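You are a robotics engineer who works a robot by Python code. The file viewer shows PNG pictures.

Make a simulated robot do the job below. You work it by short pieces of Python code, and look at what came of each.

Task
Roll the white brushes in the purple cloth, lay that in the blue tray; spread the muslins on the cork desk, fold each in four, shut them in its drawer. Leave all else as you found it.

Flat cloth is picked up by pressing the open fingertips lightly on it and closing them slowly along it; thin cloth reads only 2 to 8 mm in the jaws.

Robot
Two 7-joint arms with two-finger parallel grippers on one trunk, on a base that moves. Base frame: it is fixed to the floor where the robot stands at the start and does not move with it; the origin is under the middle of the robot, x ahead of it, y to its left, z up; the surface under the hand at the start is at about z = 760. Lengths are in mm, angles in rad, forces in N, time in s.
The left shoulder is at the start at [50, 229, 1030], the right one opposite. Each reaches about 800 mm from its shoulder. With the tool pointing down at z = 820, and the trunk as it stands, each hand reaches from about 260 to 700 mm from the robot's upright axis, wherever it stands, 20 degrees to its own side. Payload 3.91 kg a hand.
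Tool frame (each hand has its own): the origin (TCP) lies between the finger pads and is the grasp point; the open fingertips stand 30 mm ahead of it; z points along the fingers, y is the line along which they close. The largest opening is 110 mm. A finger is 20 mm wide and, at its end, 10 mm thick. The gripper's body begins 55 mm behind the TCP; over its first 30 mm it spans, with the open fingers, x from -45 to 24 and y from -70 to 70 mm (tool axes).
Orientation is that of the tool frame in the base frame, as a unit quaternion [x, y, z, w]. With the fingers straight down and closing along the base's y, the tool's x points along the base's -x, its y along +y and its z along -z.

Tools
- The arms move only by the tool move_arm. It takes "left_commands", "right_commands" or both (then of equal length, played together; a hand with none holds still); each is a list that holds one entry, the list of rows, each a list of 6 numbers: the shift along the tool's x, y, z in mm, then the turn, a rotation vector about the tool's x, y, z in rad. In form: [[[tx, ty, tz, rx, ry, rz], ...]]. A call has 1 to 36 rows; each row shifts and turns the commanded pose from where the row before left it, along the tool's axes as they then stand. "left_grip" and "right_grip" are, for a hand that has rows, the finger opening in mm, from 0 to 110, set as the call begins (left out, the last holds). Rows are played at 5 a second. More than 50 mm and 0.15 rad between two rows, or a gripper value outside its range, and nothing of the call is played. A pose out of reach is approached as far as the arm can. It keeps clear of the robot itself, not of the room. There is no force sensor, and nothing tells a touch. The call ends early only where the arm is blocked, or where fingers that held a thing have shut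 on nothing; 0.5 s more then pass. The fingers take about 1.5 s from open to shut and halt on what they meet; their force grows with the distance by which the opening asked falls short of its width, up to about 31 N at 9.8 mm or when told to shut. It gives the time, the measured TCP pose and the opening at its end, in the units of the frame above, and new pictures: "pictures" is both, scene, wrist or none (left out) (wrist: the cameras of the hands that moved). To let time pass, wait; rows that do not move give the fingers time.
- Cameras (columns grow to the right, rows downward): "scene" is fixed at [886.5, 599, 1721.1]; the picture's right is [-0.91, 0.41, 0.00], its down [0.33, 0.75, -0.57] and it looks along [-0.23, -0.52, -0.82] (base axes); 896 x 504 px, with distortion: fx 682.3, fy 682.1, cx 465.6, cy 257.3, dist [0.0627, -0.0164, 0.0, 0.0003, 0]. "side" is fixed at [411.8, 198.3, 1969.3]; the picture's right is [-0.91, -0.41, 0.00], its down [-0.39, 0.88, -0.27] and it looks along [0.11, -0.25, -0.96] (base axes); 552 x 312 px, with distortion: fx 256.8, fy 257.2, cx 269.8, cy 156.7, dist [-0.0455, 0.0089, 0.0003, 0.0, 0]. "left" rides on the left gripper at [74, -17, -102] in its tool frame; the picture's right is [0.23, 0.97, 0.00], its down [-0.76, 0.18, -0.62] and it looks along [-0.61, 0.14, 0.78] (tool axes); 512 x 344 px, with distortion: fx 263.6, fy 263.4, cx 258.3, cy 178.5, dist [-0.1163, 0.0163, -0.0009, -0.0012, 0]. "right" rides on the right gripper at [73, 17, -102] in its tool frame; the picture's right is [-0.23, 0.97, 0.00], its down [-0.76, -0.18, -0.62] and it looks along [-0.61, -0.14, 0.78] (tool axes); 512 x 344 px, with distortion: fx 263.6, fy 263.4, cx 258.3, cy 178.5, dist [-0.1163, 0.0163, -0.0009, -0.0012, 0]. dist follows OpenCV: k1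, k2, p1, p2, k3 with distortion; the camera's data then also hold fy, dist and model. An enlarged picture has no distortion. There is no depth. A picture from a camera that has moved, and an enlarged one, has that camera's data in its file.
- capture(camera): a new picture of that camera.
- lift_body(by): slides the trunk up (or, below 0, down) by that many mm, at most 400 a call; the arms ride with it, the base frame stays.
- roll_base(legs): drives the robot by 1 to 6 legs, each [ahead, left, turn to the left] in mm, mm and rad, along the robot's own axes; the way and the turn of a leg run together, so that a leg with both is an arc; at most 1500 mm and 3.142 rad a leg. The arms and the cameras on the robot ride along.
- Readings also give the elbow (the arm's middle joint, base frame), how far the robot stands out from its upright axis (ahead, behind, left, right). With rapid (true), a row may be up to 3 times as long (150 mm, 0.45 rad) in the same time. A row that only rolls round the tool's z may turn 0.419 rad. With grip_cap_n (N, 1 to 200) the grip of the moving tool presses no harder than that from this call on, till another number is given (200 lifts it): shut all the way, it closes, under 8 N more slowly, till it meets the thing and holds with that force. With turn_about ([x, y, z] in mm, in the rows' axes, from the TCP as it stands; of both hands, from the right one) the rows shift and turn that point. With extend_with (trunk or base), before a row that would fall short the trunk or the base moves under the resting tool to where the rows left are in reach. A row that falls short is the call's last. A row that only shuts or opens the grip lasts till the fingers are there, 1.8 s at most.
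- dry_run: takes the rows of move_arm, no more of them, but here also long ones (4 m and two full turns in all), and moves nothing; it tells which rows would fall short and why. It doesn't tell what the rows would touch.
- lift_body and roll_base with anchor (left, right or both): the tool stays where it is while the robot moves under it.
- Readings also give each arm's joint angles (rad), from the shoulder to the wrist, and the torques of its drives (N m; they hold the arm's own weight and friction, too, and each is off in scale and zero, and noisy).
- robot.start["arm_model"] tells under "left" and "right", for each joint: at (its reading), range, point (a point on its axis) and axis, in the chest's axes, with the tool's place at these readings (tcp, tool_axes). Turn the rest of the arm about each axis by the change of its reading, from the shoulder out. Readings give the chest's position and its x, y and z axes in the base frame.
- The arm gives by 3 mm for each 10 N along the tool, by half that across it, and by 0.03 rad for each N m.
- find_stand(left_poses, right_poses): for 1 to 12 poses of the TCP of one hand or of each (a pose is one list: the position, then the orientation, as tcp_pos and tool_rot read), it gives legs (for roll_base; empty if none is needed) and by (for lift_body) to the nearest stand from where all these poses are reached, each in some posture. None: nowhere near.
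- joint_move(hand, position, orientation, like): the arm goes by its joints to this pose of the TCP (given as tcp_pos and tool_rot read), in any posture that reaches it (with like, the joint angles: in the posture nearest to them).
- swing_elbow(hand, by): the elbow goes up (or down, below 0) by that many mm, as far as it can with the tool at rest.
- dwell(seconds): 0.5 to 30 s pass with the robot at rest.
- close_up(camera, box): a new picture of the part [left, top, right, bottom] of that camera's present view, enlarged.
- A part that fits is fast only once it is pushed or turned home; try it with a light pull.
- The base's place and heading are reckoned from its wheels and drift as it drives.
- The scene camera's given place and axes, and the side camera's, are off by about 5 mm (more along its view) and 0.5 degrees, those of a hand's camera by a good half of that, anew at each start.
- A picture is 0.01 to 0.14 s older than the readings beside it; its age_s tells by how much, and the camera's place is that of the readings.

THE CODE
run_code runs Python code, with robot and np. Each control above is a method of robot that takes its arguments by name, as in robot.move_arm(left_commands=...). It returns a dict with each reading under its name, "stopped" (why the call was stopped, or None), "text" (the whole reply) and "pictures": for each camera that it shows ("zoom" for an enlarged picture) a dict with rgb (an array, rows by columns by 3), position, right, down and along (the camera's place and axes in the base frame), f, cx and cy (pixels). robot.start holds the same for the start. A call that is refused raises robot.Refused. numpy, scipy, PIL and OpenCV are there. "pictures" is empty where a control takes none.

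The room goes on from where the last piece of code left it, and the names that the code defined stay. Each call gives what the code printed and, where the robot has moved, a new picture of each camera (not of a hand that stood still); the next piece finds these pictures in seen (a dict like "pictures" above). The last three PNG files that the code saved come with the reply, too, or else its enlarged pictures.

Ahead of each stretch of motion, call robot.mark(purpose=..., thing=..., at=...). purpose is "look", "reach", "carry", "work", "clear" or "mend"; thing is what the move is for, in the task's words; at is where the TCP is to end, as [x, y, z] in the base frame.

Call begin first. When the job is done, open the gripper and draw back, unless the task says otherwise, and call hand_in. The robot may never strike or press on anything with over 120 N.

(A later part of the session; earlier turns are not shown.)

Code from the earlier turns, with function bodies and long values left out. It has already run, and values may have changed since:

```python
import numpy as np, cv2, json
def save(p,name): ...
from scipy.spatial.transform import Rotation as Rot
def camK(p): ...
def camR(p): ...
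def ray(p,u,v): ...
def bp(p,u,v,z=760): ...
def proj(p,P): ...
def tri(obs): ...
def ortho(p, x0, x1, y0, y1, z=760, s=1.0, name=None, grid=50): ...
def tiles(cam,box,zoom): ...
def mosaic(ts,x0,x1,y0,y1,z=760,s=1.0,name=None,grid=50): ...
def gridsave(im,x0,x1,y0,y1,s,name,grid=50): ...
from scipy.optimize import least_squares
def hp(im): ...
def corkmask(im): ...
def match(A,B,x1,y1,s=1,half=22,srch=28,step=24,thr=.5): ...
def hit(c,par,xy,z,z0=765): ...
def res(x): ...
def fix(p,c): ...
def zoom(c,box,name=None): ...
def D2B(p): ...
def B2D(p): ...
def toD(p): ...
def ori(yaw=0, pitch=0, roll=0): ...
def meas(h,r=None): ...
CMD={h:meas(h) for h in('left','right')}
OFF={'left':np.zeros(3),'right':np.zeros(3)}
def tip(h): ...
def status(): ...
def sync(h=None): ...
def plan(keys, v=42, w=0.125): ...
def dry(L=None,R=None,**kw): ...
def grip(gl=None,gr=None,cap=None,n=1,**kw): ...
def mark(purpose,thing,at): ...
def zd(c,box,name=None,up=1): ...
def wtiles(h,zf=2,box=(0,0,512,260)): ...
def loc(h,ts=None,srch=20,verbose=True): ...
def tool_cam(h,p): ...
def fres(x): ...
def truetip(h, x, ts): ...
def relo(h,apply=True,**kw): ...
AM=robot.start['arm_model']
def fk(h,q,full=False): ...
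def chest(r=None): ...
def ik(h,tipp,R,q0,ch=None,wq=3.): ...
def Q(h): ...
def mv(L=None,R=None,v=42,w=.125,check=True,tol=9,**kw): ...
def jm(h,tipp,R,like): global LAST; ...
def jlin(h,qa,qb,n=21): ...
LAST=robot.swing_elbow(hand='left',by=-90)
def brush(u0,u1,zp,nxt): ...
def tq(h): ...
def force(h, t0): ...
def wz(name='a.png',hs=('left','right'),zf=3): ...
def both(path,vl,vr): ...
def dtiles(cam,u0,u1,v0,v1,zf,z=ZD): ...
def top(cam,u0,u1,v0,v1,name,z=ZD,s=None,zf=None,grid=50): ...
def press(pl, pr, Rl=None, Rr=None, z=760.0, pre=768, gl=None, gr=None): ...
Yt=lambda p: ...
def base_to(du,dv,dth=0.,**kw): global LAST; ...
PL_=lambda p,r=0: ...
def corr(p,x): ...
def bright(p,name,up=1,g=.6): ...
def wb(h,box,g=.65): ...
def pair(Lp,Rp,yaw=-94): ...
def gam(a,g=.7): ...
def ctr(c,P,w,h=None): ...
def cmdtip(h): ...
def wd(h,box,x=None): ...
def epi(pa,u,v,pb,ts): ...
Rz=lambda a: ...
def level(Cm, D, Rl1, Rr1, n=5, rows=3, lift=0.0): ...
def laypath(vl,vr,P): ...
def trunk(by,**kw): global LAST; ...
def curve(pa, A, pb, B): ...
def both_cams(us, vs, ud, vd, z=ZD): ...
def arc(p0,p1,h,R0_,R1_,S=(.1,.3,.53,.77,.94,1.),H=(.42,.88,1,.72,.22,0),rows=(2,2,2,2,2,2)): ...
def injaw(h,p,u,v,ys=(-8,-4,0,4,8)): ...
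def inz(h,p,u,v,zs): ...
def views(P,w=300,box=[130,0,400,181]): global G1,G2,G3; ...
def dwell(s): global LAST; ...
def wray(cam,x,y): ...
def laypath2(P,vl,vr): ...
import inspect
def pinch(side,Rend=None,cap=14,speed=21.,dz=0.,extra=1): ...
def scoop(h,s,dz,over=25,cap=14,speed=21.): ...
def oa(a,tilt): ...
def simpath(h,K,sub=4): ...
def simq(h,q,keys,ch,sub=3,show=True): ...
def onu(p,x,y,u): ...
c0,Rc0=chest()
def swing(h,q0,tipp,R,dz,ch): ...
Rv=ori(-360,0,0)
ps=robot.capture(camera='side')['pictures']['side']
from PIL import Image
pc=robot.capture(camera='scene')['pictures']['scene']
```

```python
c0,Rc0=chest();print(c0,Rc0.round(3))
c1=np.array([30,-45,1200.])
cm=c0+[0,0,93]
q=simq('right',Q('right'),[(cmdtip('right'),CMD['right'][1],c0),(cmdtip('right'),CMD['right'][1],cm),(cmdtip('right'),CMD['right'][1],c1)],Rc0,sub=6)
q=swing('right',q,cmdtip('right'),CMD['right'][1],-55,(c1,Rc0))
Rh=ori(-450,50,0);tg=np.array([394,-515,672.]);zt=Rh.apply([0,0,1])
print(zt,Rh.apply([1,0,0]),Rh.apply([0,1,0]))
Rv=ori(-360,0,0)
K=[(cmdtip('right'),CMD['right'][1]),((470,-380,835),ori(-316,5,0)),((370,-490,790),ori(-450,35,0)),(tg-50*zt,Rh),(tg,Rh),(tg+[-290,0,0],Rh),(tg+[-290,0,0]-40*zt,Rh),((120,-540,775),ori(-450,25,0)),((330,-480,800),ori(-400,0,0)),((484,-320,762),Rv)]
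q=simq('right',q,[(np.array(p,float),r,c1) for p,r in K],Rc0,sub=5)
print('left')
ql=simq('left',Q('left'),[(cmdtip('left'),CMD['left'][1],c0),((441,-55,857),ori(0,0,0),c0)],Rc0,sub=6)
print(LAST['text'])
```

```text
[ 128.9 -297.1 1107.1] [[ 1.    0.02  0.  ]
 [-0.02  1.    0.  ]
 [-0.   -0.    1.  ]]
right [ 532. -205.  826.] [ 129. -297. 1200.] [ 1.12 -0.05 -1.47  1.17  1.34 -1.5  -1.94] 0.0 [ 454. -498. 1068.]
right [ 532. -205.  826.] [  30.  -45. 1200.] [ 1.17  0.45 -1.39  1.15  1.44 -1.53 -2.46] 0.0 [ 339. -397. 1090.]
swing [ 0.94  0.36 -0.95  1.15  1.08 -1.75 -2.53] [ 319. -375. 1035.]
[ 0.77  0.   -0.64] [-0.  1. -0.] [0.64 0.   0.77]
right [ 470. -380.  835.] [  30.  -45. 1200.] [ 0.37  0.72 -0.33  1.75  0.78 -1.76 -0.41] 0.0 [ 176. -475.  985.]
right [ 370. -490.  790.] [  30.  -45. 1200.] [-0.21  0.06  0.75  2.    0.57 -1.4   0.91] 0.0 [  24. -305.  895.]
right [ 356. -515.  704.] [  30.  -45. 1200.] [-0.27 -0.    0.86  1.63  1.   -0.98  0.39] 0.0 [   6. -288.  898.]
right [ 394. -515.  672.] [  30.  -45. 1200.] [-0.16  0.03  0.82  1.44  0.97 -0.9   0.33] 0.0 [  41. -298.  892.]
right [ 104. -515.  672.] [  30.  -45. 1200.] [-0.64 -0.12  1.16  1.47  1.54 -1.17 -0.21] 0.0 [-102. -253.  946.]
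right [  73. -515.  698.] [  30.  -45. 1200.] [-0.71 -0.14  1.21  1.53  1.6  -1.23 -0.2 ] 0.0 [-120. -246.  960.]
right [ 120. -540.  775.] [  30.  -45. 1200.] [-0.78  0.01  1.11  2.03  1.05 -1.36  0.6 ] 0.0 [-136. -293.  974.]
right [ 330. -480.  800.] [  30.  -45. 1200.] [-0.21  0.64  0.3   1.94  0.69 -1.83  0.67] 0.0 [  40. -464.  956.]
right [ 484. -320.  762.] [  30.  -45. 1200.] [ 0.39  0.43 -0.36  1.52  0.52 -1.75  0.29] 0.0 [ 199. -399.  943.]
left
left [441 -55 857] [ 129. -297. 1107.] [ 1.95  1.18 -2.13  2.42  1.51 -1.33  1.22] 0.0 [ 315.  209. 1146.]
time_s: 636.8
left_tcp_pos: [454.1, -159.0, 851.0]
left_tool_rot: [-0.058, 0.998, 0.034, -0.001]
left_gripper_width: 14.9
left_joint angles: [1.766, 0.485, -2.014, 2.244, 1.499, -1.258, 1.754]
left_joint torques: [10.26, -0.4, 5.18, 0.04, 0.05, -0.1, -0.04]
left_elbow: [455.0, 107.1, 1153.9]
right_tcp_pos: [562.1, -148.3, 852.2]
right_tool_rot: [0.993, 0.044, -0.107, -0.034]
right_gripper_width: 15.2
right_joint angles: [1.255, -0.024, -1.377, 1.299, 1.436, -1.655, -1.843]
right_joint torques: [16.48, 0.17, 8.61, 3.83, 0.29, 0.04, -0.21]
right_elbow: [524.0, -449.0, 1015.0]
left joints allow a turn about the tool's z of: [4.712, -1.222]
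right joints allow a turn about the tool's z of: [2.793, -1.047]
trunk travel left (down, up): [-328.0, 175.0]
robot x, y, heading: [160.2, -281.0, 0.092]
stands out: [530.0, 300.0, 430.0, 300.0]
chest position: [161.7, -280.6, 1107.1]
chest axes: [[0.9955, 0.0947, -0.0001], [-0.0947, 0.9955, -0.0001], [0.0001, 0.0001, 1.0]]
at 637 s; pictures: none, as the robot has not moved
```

```python
mark('clear','muslins',[441,-55,857])
mv(L=[([441,-55,857],ori(0,0,0))])
mark('reach','drawer',[394,-515,672])
trunk(93,anchor='right')
status()
base_to(30-127,-45+297,anchor='right')
status()
```

```text
left 4 rows tip [440.05 -55.24 856.79] err [-0.88 -0.13 -0.21] w 14.9
chest [161.4, -280.3, 1199.7] None
left tip [440.37 -55.   948.69] meas-cmd [0. 0. 0.] rot err mrad [0. 0. 0.] w 14.9 elb [ 316.  209. 1241.]
   q [1.97, 1.18, -2.15, 2.42, 1.51, -1.32, 1.23] tq [7.75, -3.16, 5.04, 0.54, 0.11, -0.12, -0.02]
right tip [ 531.97 -204.99  825.16] meas-cmd [0. 0. 0.] rot err mrad [0. 0. 0.] w 15.2 elb [ 455. -497. 1070.]
   q [1.13, -0.05, -1.49, 1.16, 1.36, -1.49, -1.94] tq [16.69, -0.43, 8.58, 4.53, 0.31, 0.03, -0.18]
t 639.9 stopped None chest [ 128.63 -296.77 1199.7 ]
base [ 31.2  -46.83   0.  ] 0.096 None
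left tip [343.58 194.4  949.19] meas-cmd [0. 0. 0.] rot err mrad [0. 0. 0.] w 14.9 elb [ 219.  458. 1241.]
   q [1.97, 1.18, -2.15, 2.42, 1.51, -1.32, 1.23] tq [7.26, -2.83, 4.9, 0.21, 0.03, -0.03, 0.02]
right tip [ 533.12 -207.64  825.67] meas-cmd [0. 0. 0.] rot err mrad [0. 0. 0.] w 15.2 elb [ 341. -399. 1090.]
   q [1.16, 0.45, -1.4, 1.15, 1.44, -1.53, -2.46] tq [18.11, 1.62, 8.09, 3.63, 0.2, 0.02, -0.2]
t 645.9 stopped None chest [  31.73  -47.5  1200.3 ]
at 646 s; pictures: scene, left, side
```

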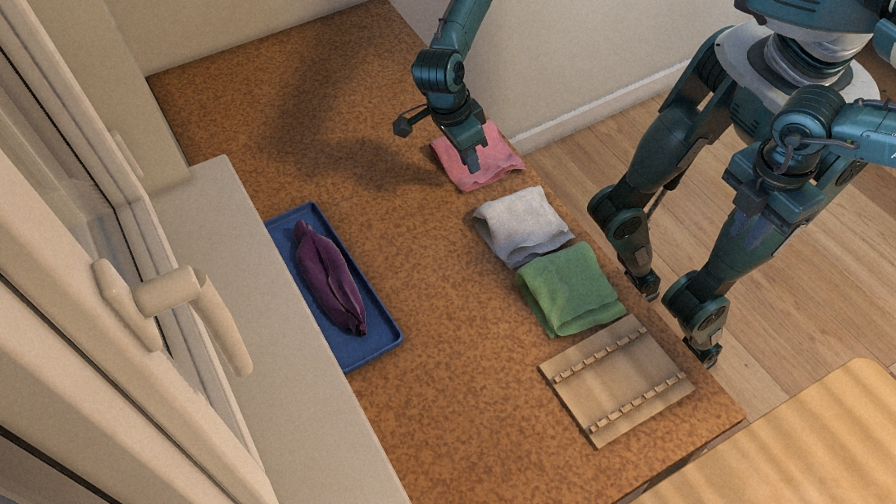

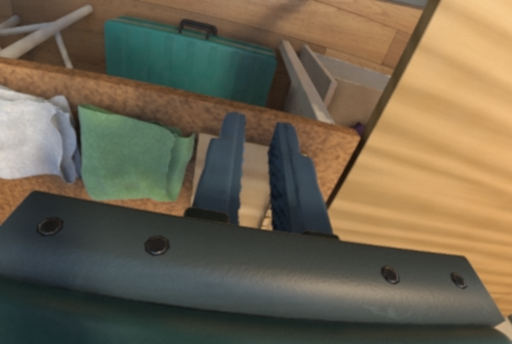

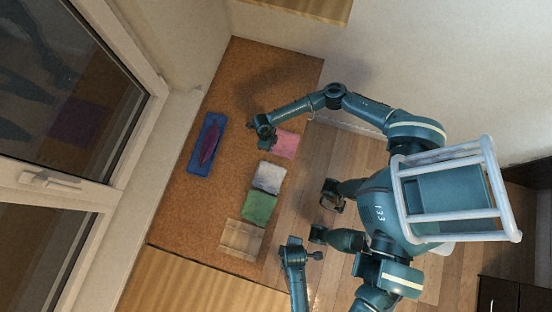

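```python
x,ts=relo('right',apply=False)
top('side',0,700,-850,100,'a.png',z=700)
```

```text
right n 44 cam shift [-2.5   6.33  1.  ] rot mrad [9.59 0.28 1.56] med 0.11 tip shift [-2.58  7.25  1.31]
right true tip [ 532.37 -204.14  826.03] off [-4.26  7.02  3.06] was [-3.51  3.53  2.7 ] rot [9.78 0.77 1.71]
at 646 s; pictures: a.png
```

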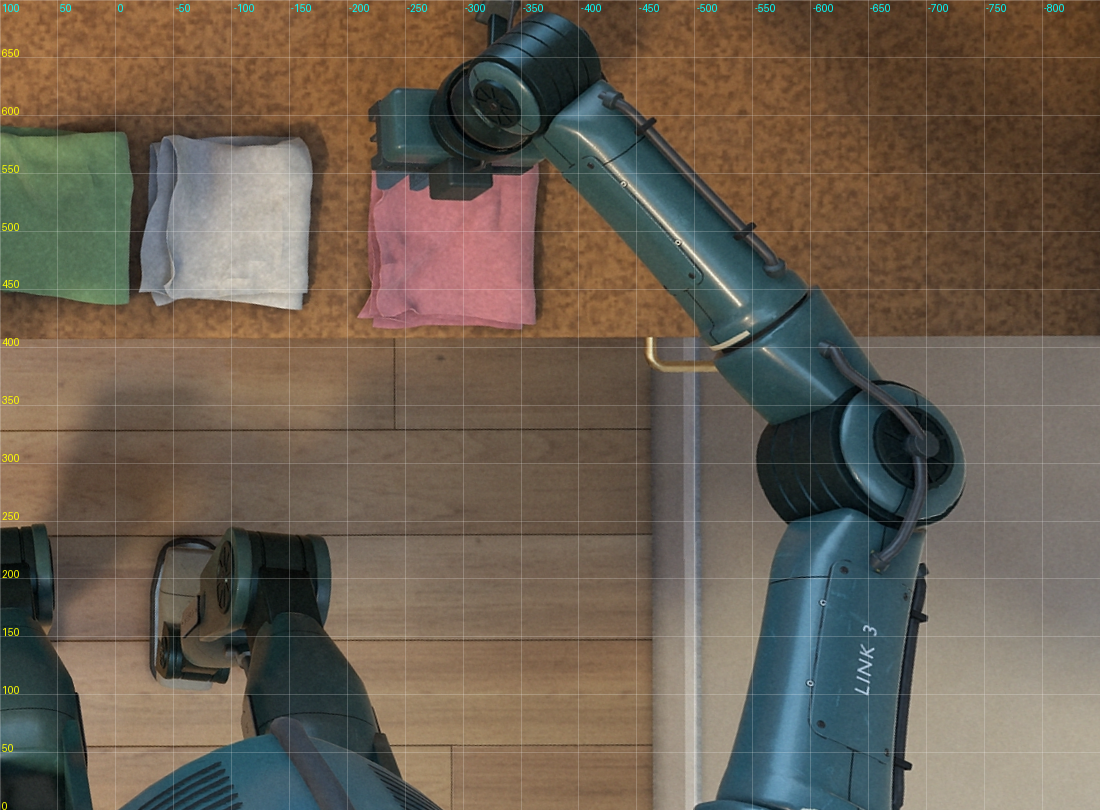

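```python
OFF['right']=np.array([-4.,6.,3.])
mark('reach','drawer handle',[394,-515,672])
LAST=robot.swing_elbow(hand='right',by=-55);sync();status()
Rh=ori(-450,48,0);zt=Rh.apply([0,0,1]);bar=np.array([383,-520,681.]);tg=bar+15*zt
KR=[((470,-380,835),ori(-316,5,0)),((370,-490,790),ori(-450,35,0)),(tg-55*zt,Rh)]
simpath('right',KR)
dry(R=KR)
```

```text
left tip [343.68 194.35 948.89] meas-cmd [0. 0. 0.] rot err mrad [0. 0. 0.] w 14.9 elb [ 219.  458. 1241.]
   q [1.97, 1.18, -2.15, 2.42, 1.51, -1.32, 1.23] tq [7.77, -2.48, 5.23, 0.62, 0.11, -0.11, -0.02]
right tip [ 532.23 -204.93  825.3 ] meas-cmd [0. 0. 0.] rot err mrad [0. 0. 0.] w 15.2 elb [ 323. -379. 1039.]
   q [0.96, 0.37, -0.99, 1.15, 1.11, -1.74, -2.52] tq [18.2, 2.19, 7.24, 5.86, 0.11, -0.06, -0.21]
t 646.9 stopped None chest [  31.93  -47.52 1199.8 ]
right [ 470. -380.  835.] [ 0.39  0.77 -0.4   1.76  0.83 -1.72 -0.37] 0.0 [ 178. -489.  996.]
right [ 370. -490.  790.] [-0.26  0.11  0.71  2.01  0.61 -1.36  0.97] 0.0 [  12. -323.  900.]
right [ 353. -520.  708.] [-0.32  0.05  0.8   1.65  0.99 -0.96  0.48] 0.0 [  -5. -306.  902.]
41 rows: every row is in reach
at 647 s; pictures: scene, side
```

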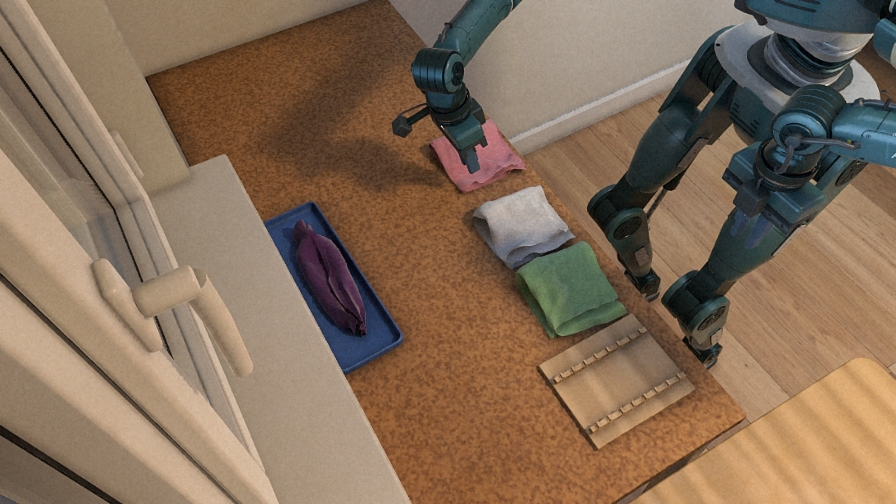

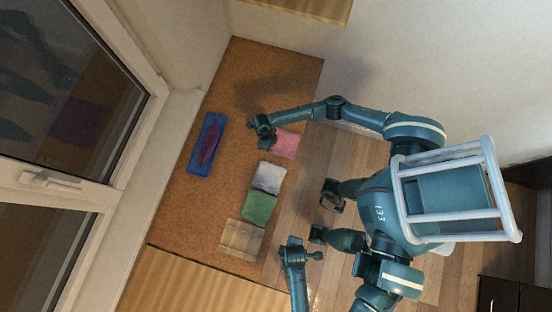

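```python
mv(R=KR,gr=32,cap=200,w=.145)
status()
p=robot.capture(camera='right')['pictures']['right'];bright(p,'a.png',2,1.0)
top('side',150,600,-850,-250,'b.png',z=681)
```

```text
right 37 rows tip [ 353.43 -520.88  707.05] err [ 0.05 -0.71 -0.84] w 32.3
left tip [343.67 194.29 949.19] meas-cmd [0.  0.  0.3] rot err mrad [-2.    0.11  0.  ] w 14.9 elb [ 219.  458. 1242.]
   q [1.96, 1.18, -2.15, 2.42, 1.51, -1.32, 1.23] tq [7.23, -2.6, 4.85, 0.31, 0.02, 0.0, 0.05]
right tip [ 353.43 -520.88  707.05] meas-cmd [ 0.05 -0.71 -0.84] rot err mrad [-6.72 -5.5  -1.66] w 32.3 elb [ -40. -350.  922.]
   q [-0.45, 0.2, 0.62, 1.64, 1.09, -0.76, 0.61] tq [1.6, 5.59, 4.7, 8.45, 0.36, 0.81, -0.19]
t 655.3 stopped None chest [  31.93  -47.52 1200.8 ]
at 655 s; pictures: scene, right, side, a.png, b.png
```

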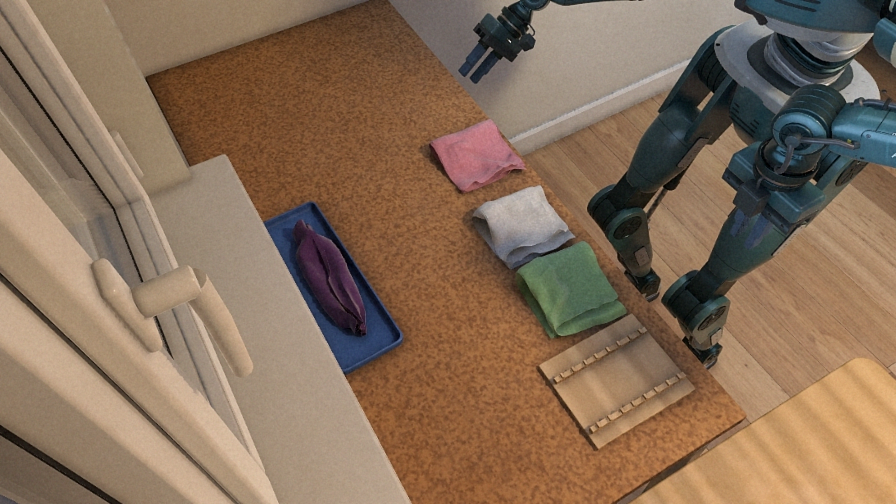

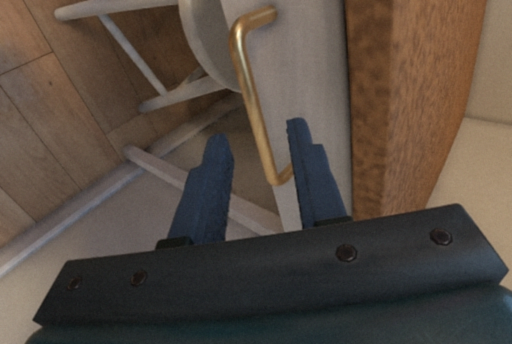

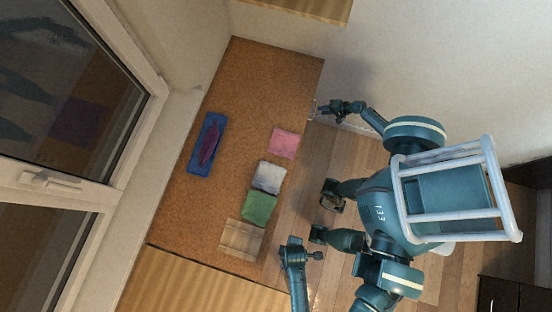

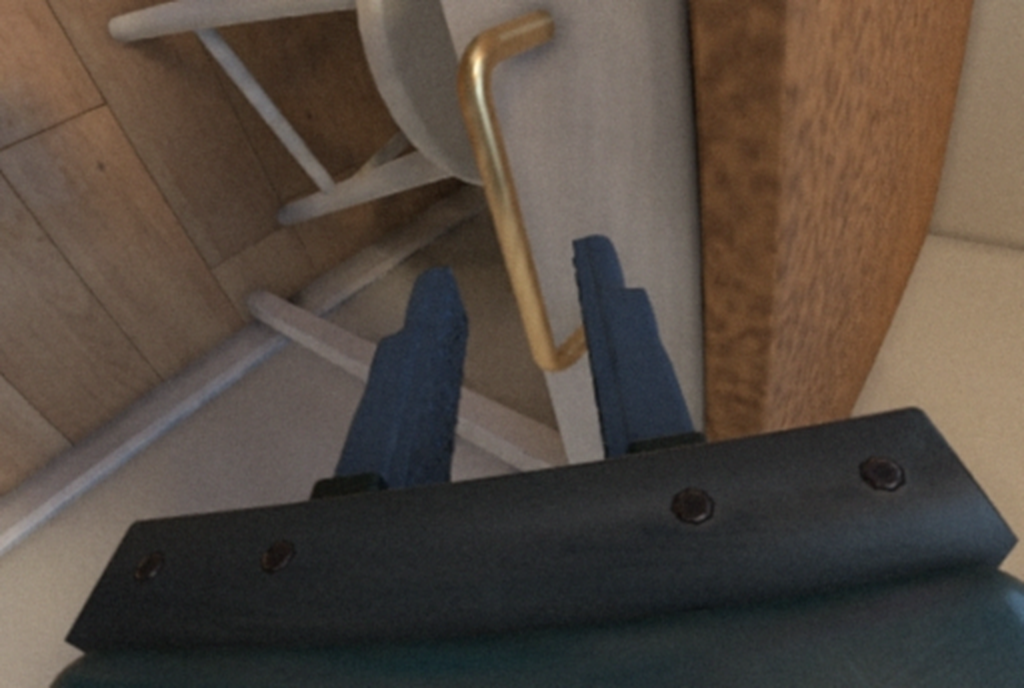

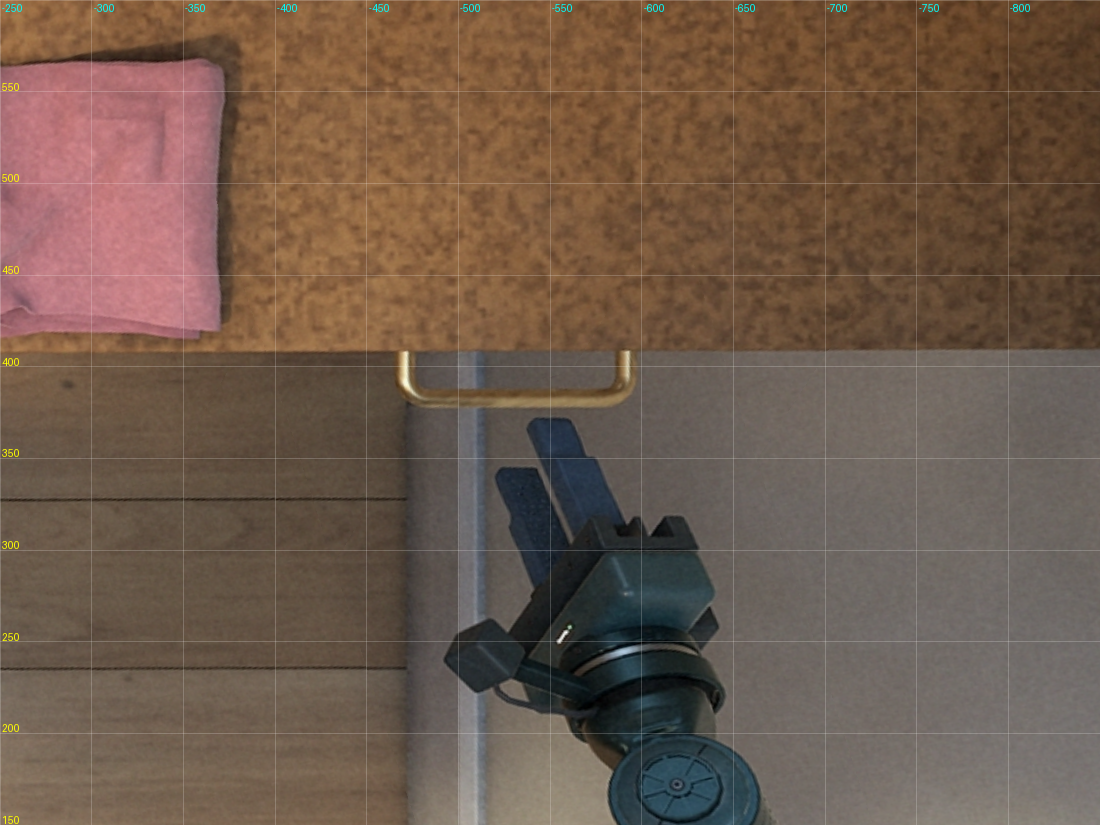

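```python
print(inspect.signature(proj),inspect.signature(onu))
for v in(-476,-500,-520,-550,-589):
    print(v,np.array(proj(p,[383,v,681]))*2)
print(onu(p,476/2,85/2,383),onu(p,510/2,225/2,383),onu(p,545/2,345/2,383))
print('tips',[np.array(proj(p,tip('right')+s*16*CMD['right'][1].apply([0,1,0])+[0,10,0]))*2 for s in(-1,1)])
print(p['position'],meas('right'))
```

```text
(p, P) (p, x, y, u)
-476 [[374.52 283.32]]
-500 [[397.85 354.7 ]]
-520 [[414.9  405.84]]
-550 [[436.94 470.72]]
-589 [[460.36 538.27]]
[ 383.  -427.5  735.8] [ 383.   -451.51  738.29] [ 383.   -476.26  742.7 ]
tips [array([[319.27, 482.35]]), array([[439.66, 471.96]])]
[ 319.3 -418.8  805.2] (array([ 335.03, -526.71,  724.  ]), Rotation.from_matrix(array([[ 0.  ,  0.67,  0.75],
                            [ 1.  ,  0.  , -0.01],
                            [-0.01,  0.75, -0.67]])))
at 655 s; pictures: none, as the robot has not moved
```

```python
pd=toD(p)
for v in(-476,-500,-520,-550,-589):
    print(v,np.array(proj(pd,[383,v,681]))*2)
print(onu(pd,476/2,85/2,383),onu(pd,510/2,225/2,383),onu(pd,545/2,345/2,383))
print('tips',[np.array(proj(pd,tip('right')+s*16*CMD['right'][1].apply([0,1,0])+[0,10,0]))*2 for s in(-1,1)])
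print(pd['position'],tip('right'))
```

```text
-476 [[475.74  66.98]]
-500 [[496.08 146.83]]
-520 [[510.86 205.39]]
-550 [[529.79 281.12]]
-589 [[549.66 361.43]]
[ 383.   -481.04  679.15] [ 383.   -527.67  678.14] [ 383.   -580.39  680.65]
tips [array([[442.73, 245.54]]), array([[560.73, 220.21]])]
[ 269.84 -452.25  805.2 ] [ 353.43 -520.88  707.05]
at 655 s; pictures: none, as the robot has not moved
```

```python
bar=np.array([383,-524,679.5]);tg=bar+17*zt
mv(R=[(tg,Rh,4)])
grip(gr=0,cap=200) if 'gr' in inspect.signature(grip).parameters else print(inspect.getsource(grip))
status()
```

```text
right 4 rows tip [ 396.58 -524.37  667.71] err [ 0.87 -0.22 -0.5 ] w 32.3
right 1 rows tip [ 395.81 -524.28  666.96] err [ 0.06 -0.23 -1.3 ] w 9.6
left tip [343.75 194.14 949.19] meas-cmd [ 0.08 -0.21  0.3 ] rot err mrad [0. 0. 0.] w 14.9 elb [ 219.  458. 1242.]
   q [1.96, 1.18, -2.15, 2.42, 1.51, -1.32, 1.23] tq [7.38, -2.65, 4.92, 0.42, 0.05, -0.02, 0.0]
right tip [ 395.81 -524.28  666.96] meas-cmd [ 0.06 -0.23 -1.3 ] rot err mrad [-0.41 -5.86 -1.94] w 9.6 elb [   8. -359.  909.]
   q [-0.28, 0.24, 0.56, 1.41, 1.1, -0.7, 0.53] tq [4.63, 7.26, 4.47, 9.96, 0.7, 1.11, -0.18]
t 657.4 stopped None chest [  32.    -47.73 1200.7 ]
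at 657 s; pictures: scene, right, side
```

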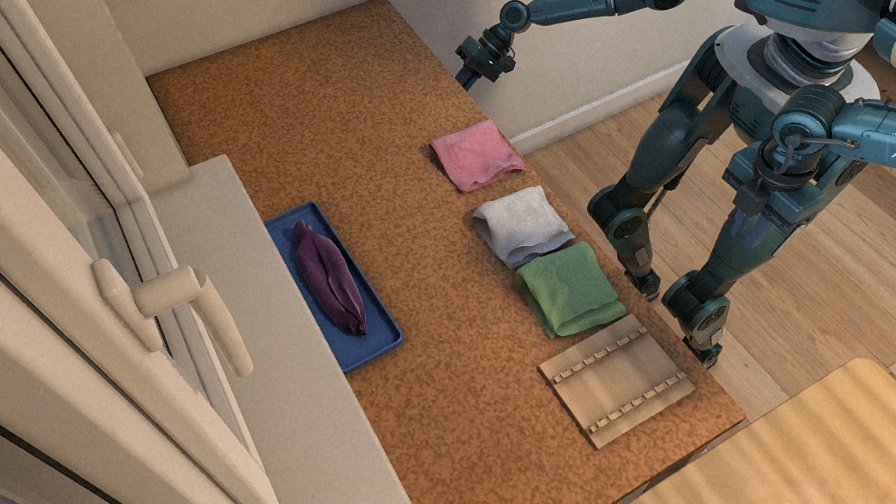

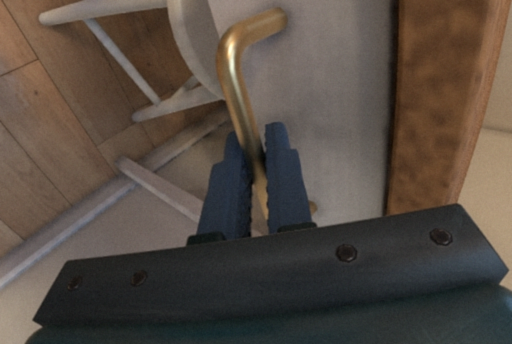

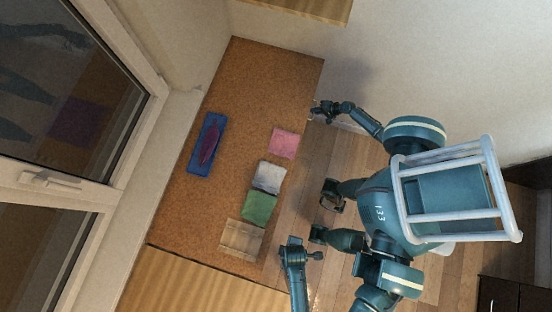

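```python
mark('work','drawer',tg+[-160,0,0])
mv(R=[(tg+[-14,0,0],Rh,2),(tg+[-160,0,0],Rh,7)])
status()
top('side',100,600,-850,-250,'b.png',z=700)
```

```text
right 9 rows tip [ 243.9  -523.83  667.38] err [ 8.03  0.18 -1.  ] w 9.6
left tip [344.   194.21 948.89] meas-cmd [ 0.39 -0.14  0.  ] rot err mrad [0.11 2.   0.  ] w 14.9 elb [ 219.  458. 1242.]
   q [1.96, 1.18, -2.15, 2.42, 1.51, -1.32, 1.23] tq [7.23, -2.58, 4.89, 0.49, 0.0, -0.03, 0.03]
right tip [ 243.9  -523.83  667.38] meas-cmd [ 8.03  0.18 -1.  ] rot err mrad [ -2.45 -11.49   1.87] w 9.6 elb [ -93. -327.  945.]
   q [-0.63, 0.13, 0.72, 1.54, 1.48, -0.75, 0.16] tq [-8.88, 4.48, 8.33, 5.4, -0.16, 0.31, -0.23]
t 659.5 stopped None chest [  32.38  -47.97 1200.7 ]
at 660 s; pictures: scene, right, side, b.png
```

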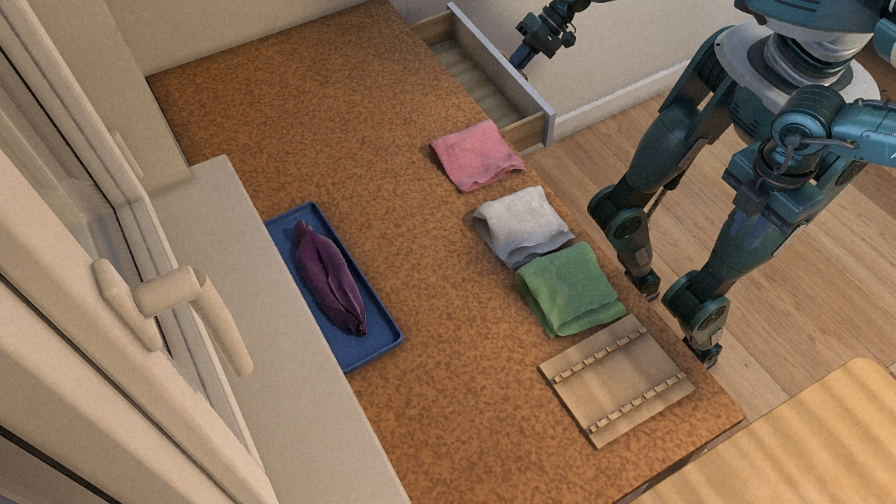

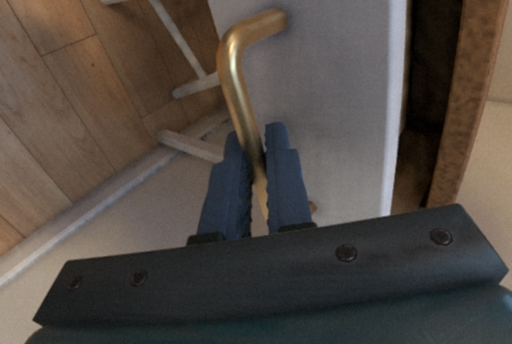

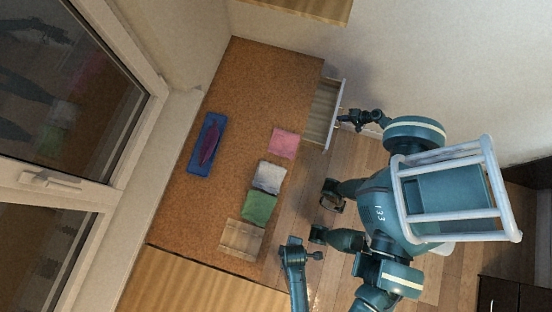

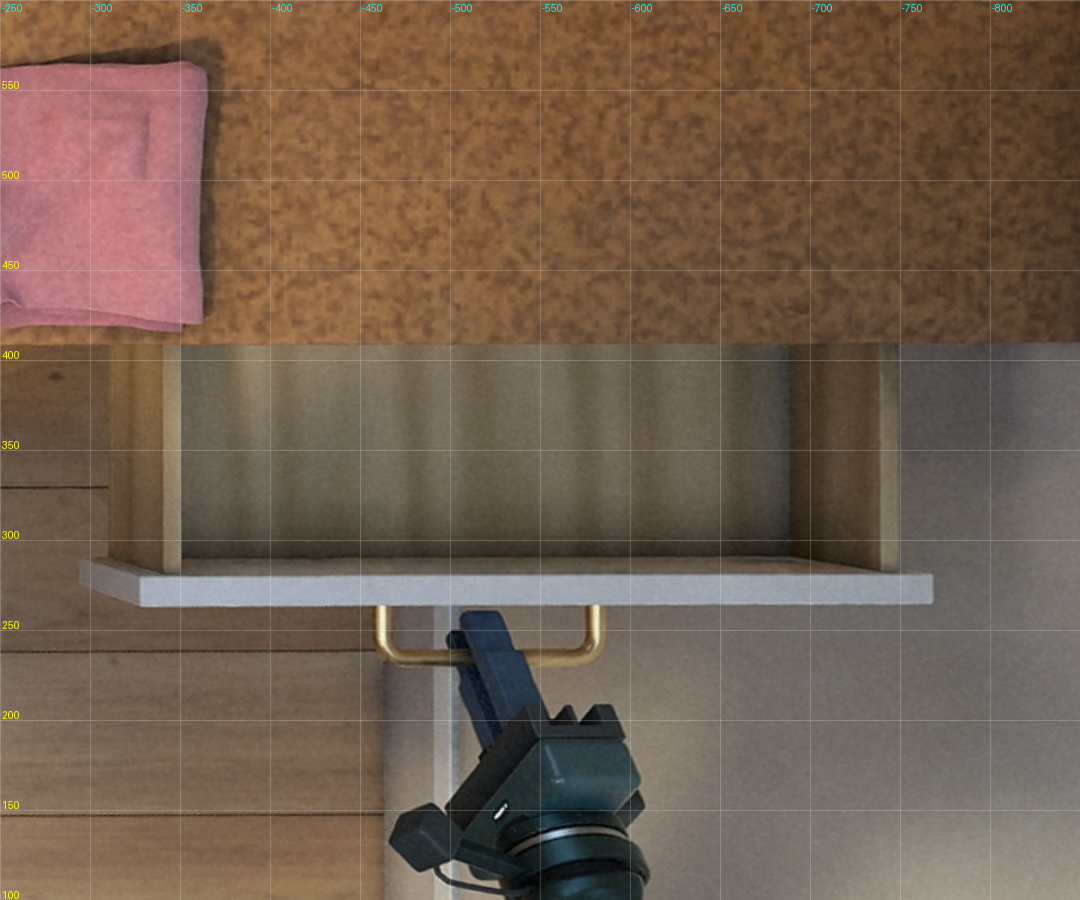

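```python
r=robot.capture(camera='right');print(r['text'][:600])
mv(R=[(tg+[-166,0,0],Rh,1)],tol=20)
status()
```

```text
taken
right 1 rows tip [ 238.76 -523.88  667.5 ] err [ 8.89  0.06 -0.9 ] w 9.6
left tip [344.09 194.1  948.89] meas-cmd [ 0.47 -0.26  0.  ] rot err mrad [0.11 2.   0.  ] w 14.9 elb [ 219.  458. 1242.]
   q [1.96, 1.18, -2.15, 2.42, 1.51, -1.32, 1.23] tq [7.45, -2.56, 4.92, 0.36, 0.04, -0.04, 0.01]
right tip [ 238.76 -523.88  667.5 ] meas-cmd [ 8.89  0.06 -0.9 ] rot err mrad [  0.67 -12.25   1.81] w 9.6 elb [ -95. -325.  947.]
   q [-0.64, 0.12, 0.73, 1.54, 1.49, -0.75, 0.15] tq [-9.33, 4.4, 8.17, 4.54, -0.3, -0.05, -0.29]
t 660.0 stopped None chest [  32.47  -48.08 1200.6 ]
at 660 s; pictures: scene, right, side
```

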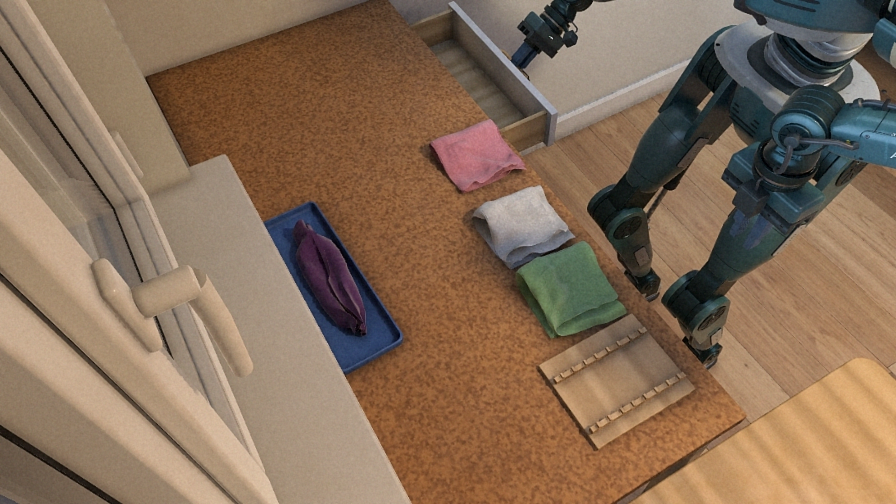

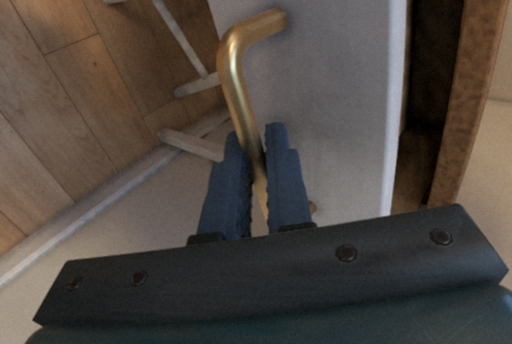

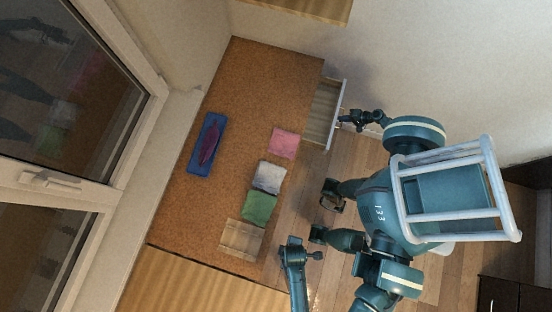

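```python
simpath('right',[(tg+[-250,0,0],Rh),(tg+[-335,0,0],Rh)])
mark('work','drawer',tg+[-335,0,0])
d=166
while d<335:
    d=min(335,d+19)
    mv(R=[(tg+[-d,0,0],Rh,1)],tol=40)
    lag=(meas('right')[0]-CMD['right'][0])[0]
    if lag>14 or LAST['stopped'] or LAST['right_gripper_width']<7:break
status()
top('side',0,600,-850,-200,'b.png',z=700)
```

```text
right [ 146. -524.  668.] [-0.77  0.04  0.86  1.51  1.68 -0.87 -0.09] 0.0 [-129. -301.  970.]
right [  61. -524.  668.] [-0.85 -0.    0.97  1.38  1.83 -1.02 -0.31] 0.0 [-147. -290.  987.]
right 1 rows tip [ 218.93 -523.94  667.5 ] err [ 8.05  0.01 -0.9 ] w 9.6
right 1 rows tip [ 200.05 -523.84  667.63] err [ 8.15  0.15 -0.8 ] w 9.6
right 1 rows tip [ 181.64 -523.75  667.73] err [ 8.74  0.23 -0.7 ] w 9.6
right 1 rows tip [ 163.35 -523.82  667.87] err [ 9.41  0.11 -0.6 ] w 9.6
right 1 rows tip [ 143.91 -523.92  667.97] err [ 8.97  0.01 -0.5 ] w 9.6
right 1 rows tip [ 125.44 -523.93  668.13] err [ 9.45  0.   -0.4 ] w 9.6
right 1 rows tip [ 106.4  -523.84  667.9 ] err [ 9.43  0.06 -0.6 ] w 9.6
right 1 rows tip [  87.78 -523.83  668.1 ] err [ 9.82  0.07 -0.4 ] w 9.6
right 1 rows tip [  70.17 -523.84  668.1 ] err [ 9.2   0.06 -0.4 ] w 9.6
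left tip [343.99 194.46 948.79] meas-cmd [ 0.32  0.16 -0.1 ] rot err mrad [-2.    0.11  0.  ] w 14.9 elb [ 219.  458. 1242.]
   q [1.96, 1.18, -2.15, 2.42, 1.51, -1.32, 1.23] tq [7.26, -2.73, 4.95, 0.4, 0.02, -0.01, 0.01]
right tip [  70.17 -523.84  668.1 ] meas-cmd [ 9.2   0.06 -0.4 ] rot err mrad [  1.13 -16.73   3.64] w 9.6 elb [-144. -291.  983.]
   q [-0.83, 0.0, 0.96, 1.38, 1.83, -1.02, -0.31] tq [-15.33, 2.69, 9.87, 1.04, -0.69, 1.35, -0.29]
t 665.3 stopped None chest [  32.32  -47.56 1200.7 ]
at 665 s; pictures: scene, right, side, b.png
```

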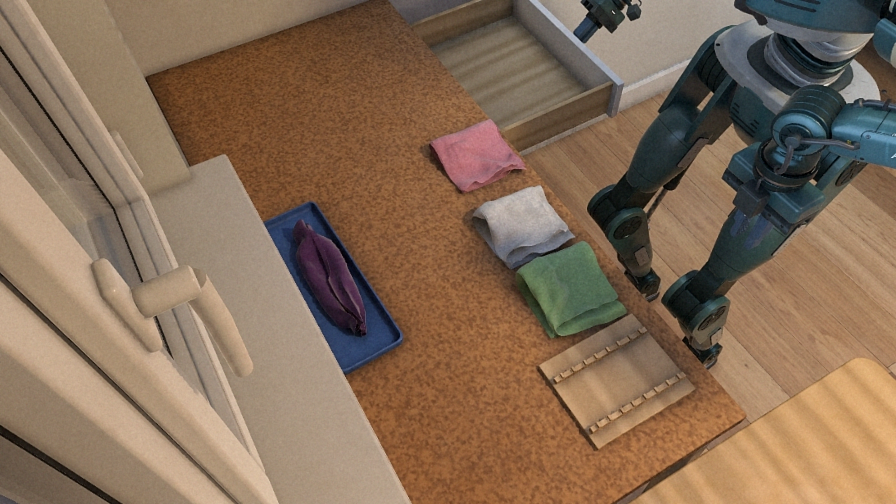

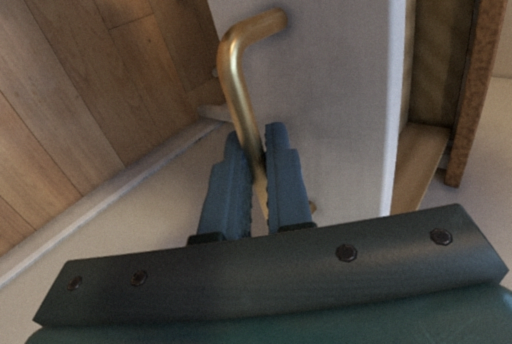

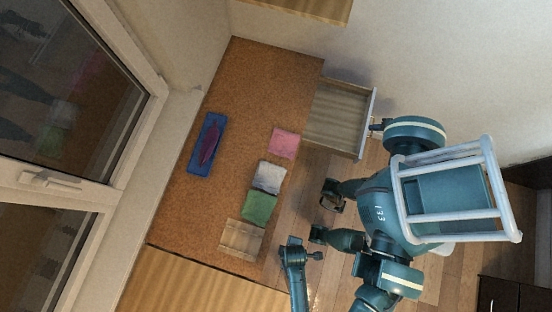

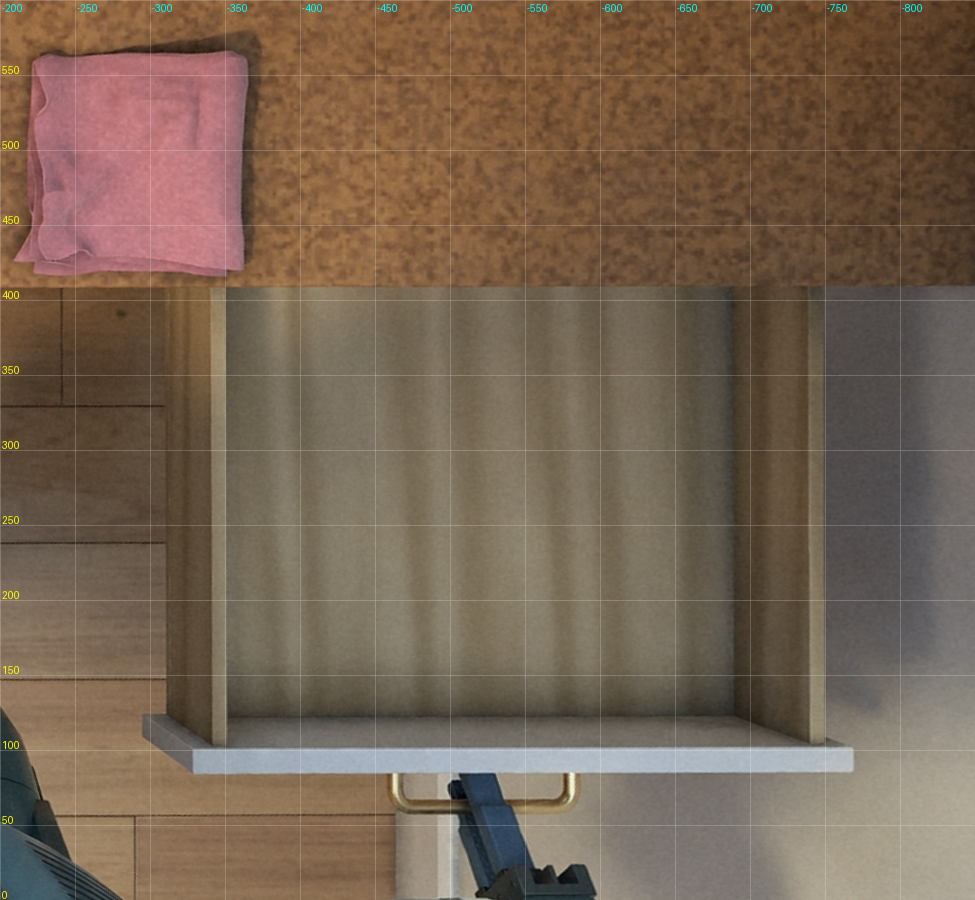

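```python
top('scene',50,450,-850,-250,'a.png',z=700)
top('side',50,450,-850,-250,'b.png',z=700)
```

```text
at 665 s; pictures: a.png, b.png
```

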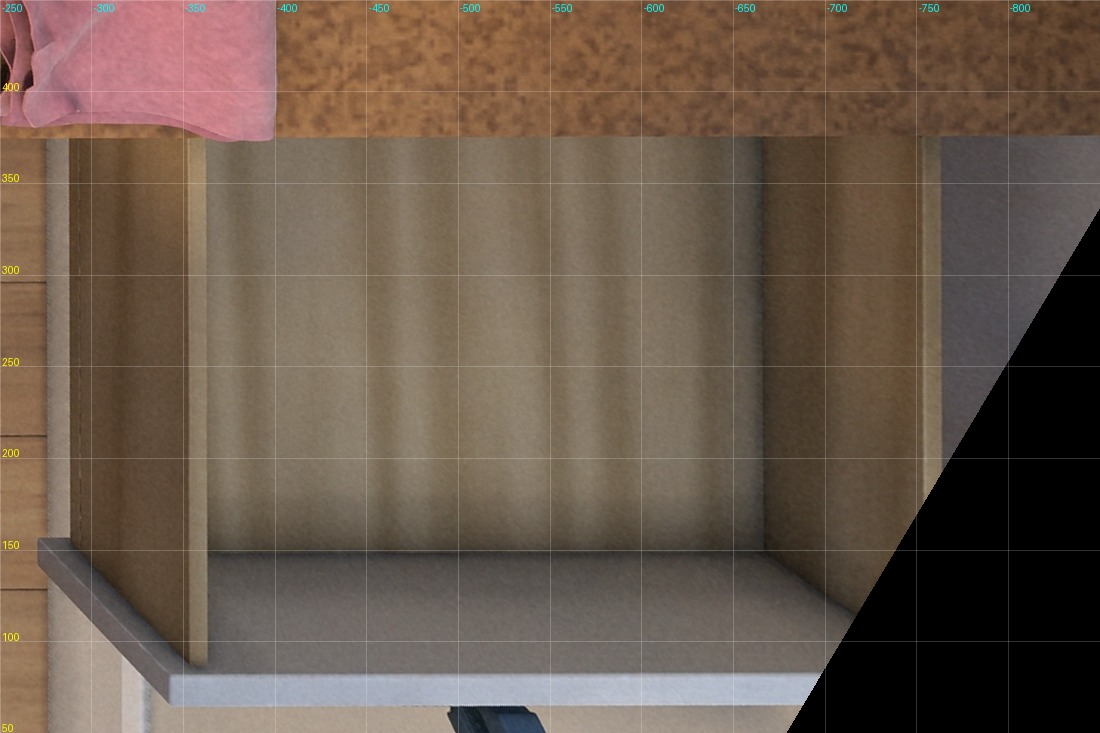

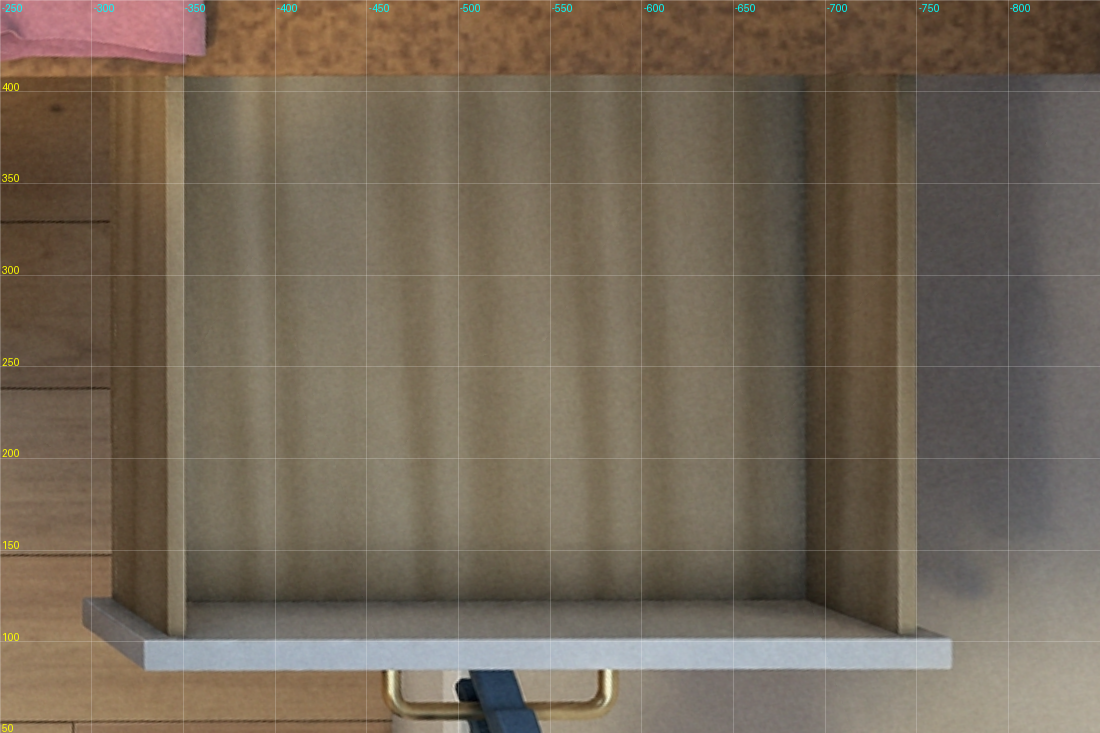

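```python
print('floor corner R',both_cams(150,-666,122,-689.5,z=700))
print('left wall top inner front',both_cams(87,-362.5,103.5,-350.5,z=700))
print('front top outer left',both_cams(65.5,-342.5,85,-328.5,z=700))
print('front bottom outer left',both_cams(142,-270.5,109,-295,z=700))
print('right wall top inner',both_cams(250,-753,265,-739.5,z=700))
x,ts=None,None
# shapes of the three muslins
for n,P in(('a.png',[490,-270,775]),('b.png',[500,-90,775]),('c.png',[510,70,775])):
    zd('scene',ctr('scene',P,170),n)
```

```text
floor corner R [ 109.7 -723.6  648.8]
left wall top inner front [ 110.6 -339.3  728. ]
front top outer left [  93.8 -316.   732.7]
front bottom outer left [  93.3 -316.4  638.5]
right wall top inner [ 268.4 -720.5  726.9]
at 665 s; pictures: a.png, b.png, c.png
```

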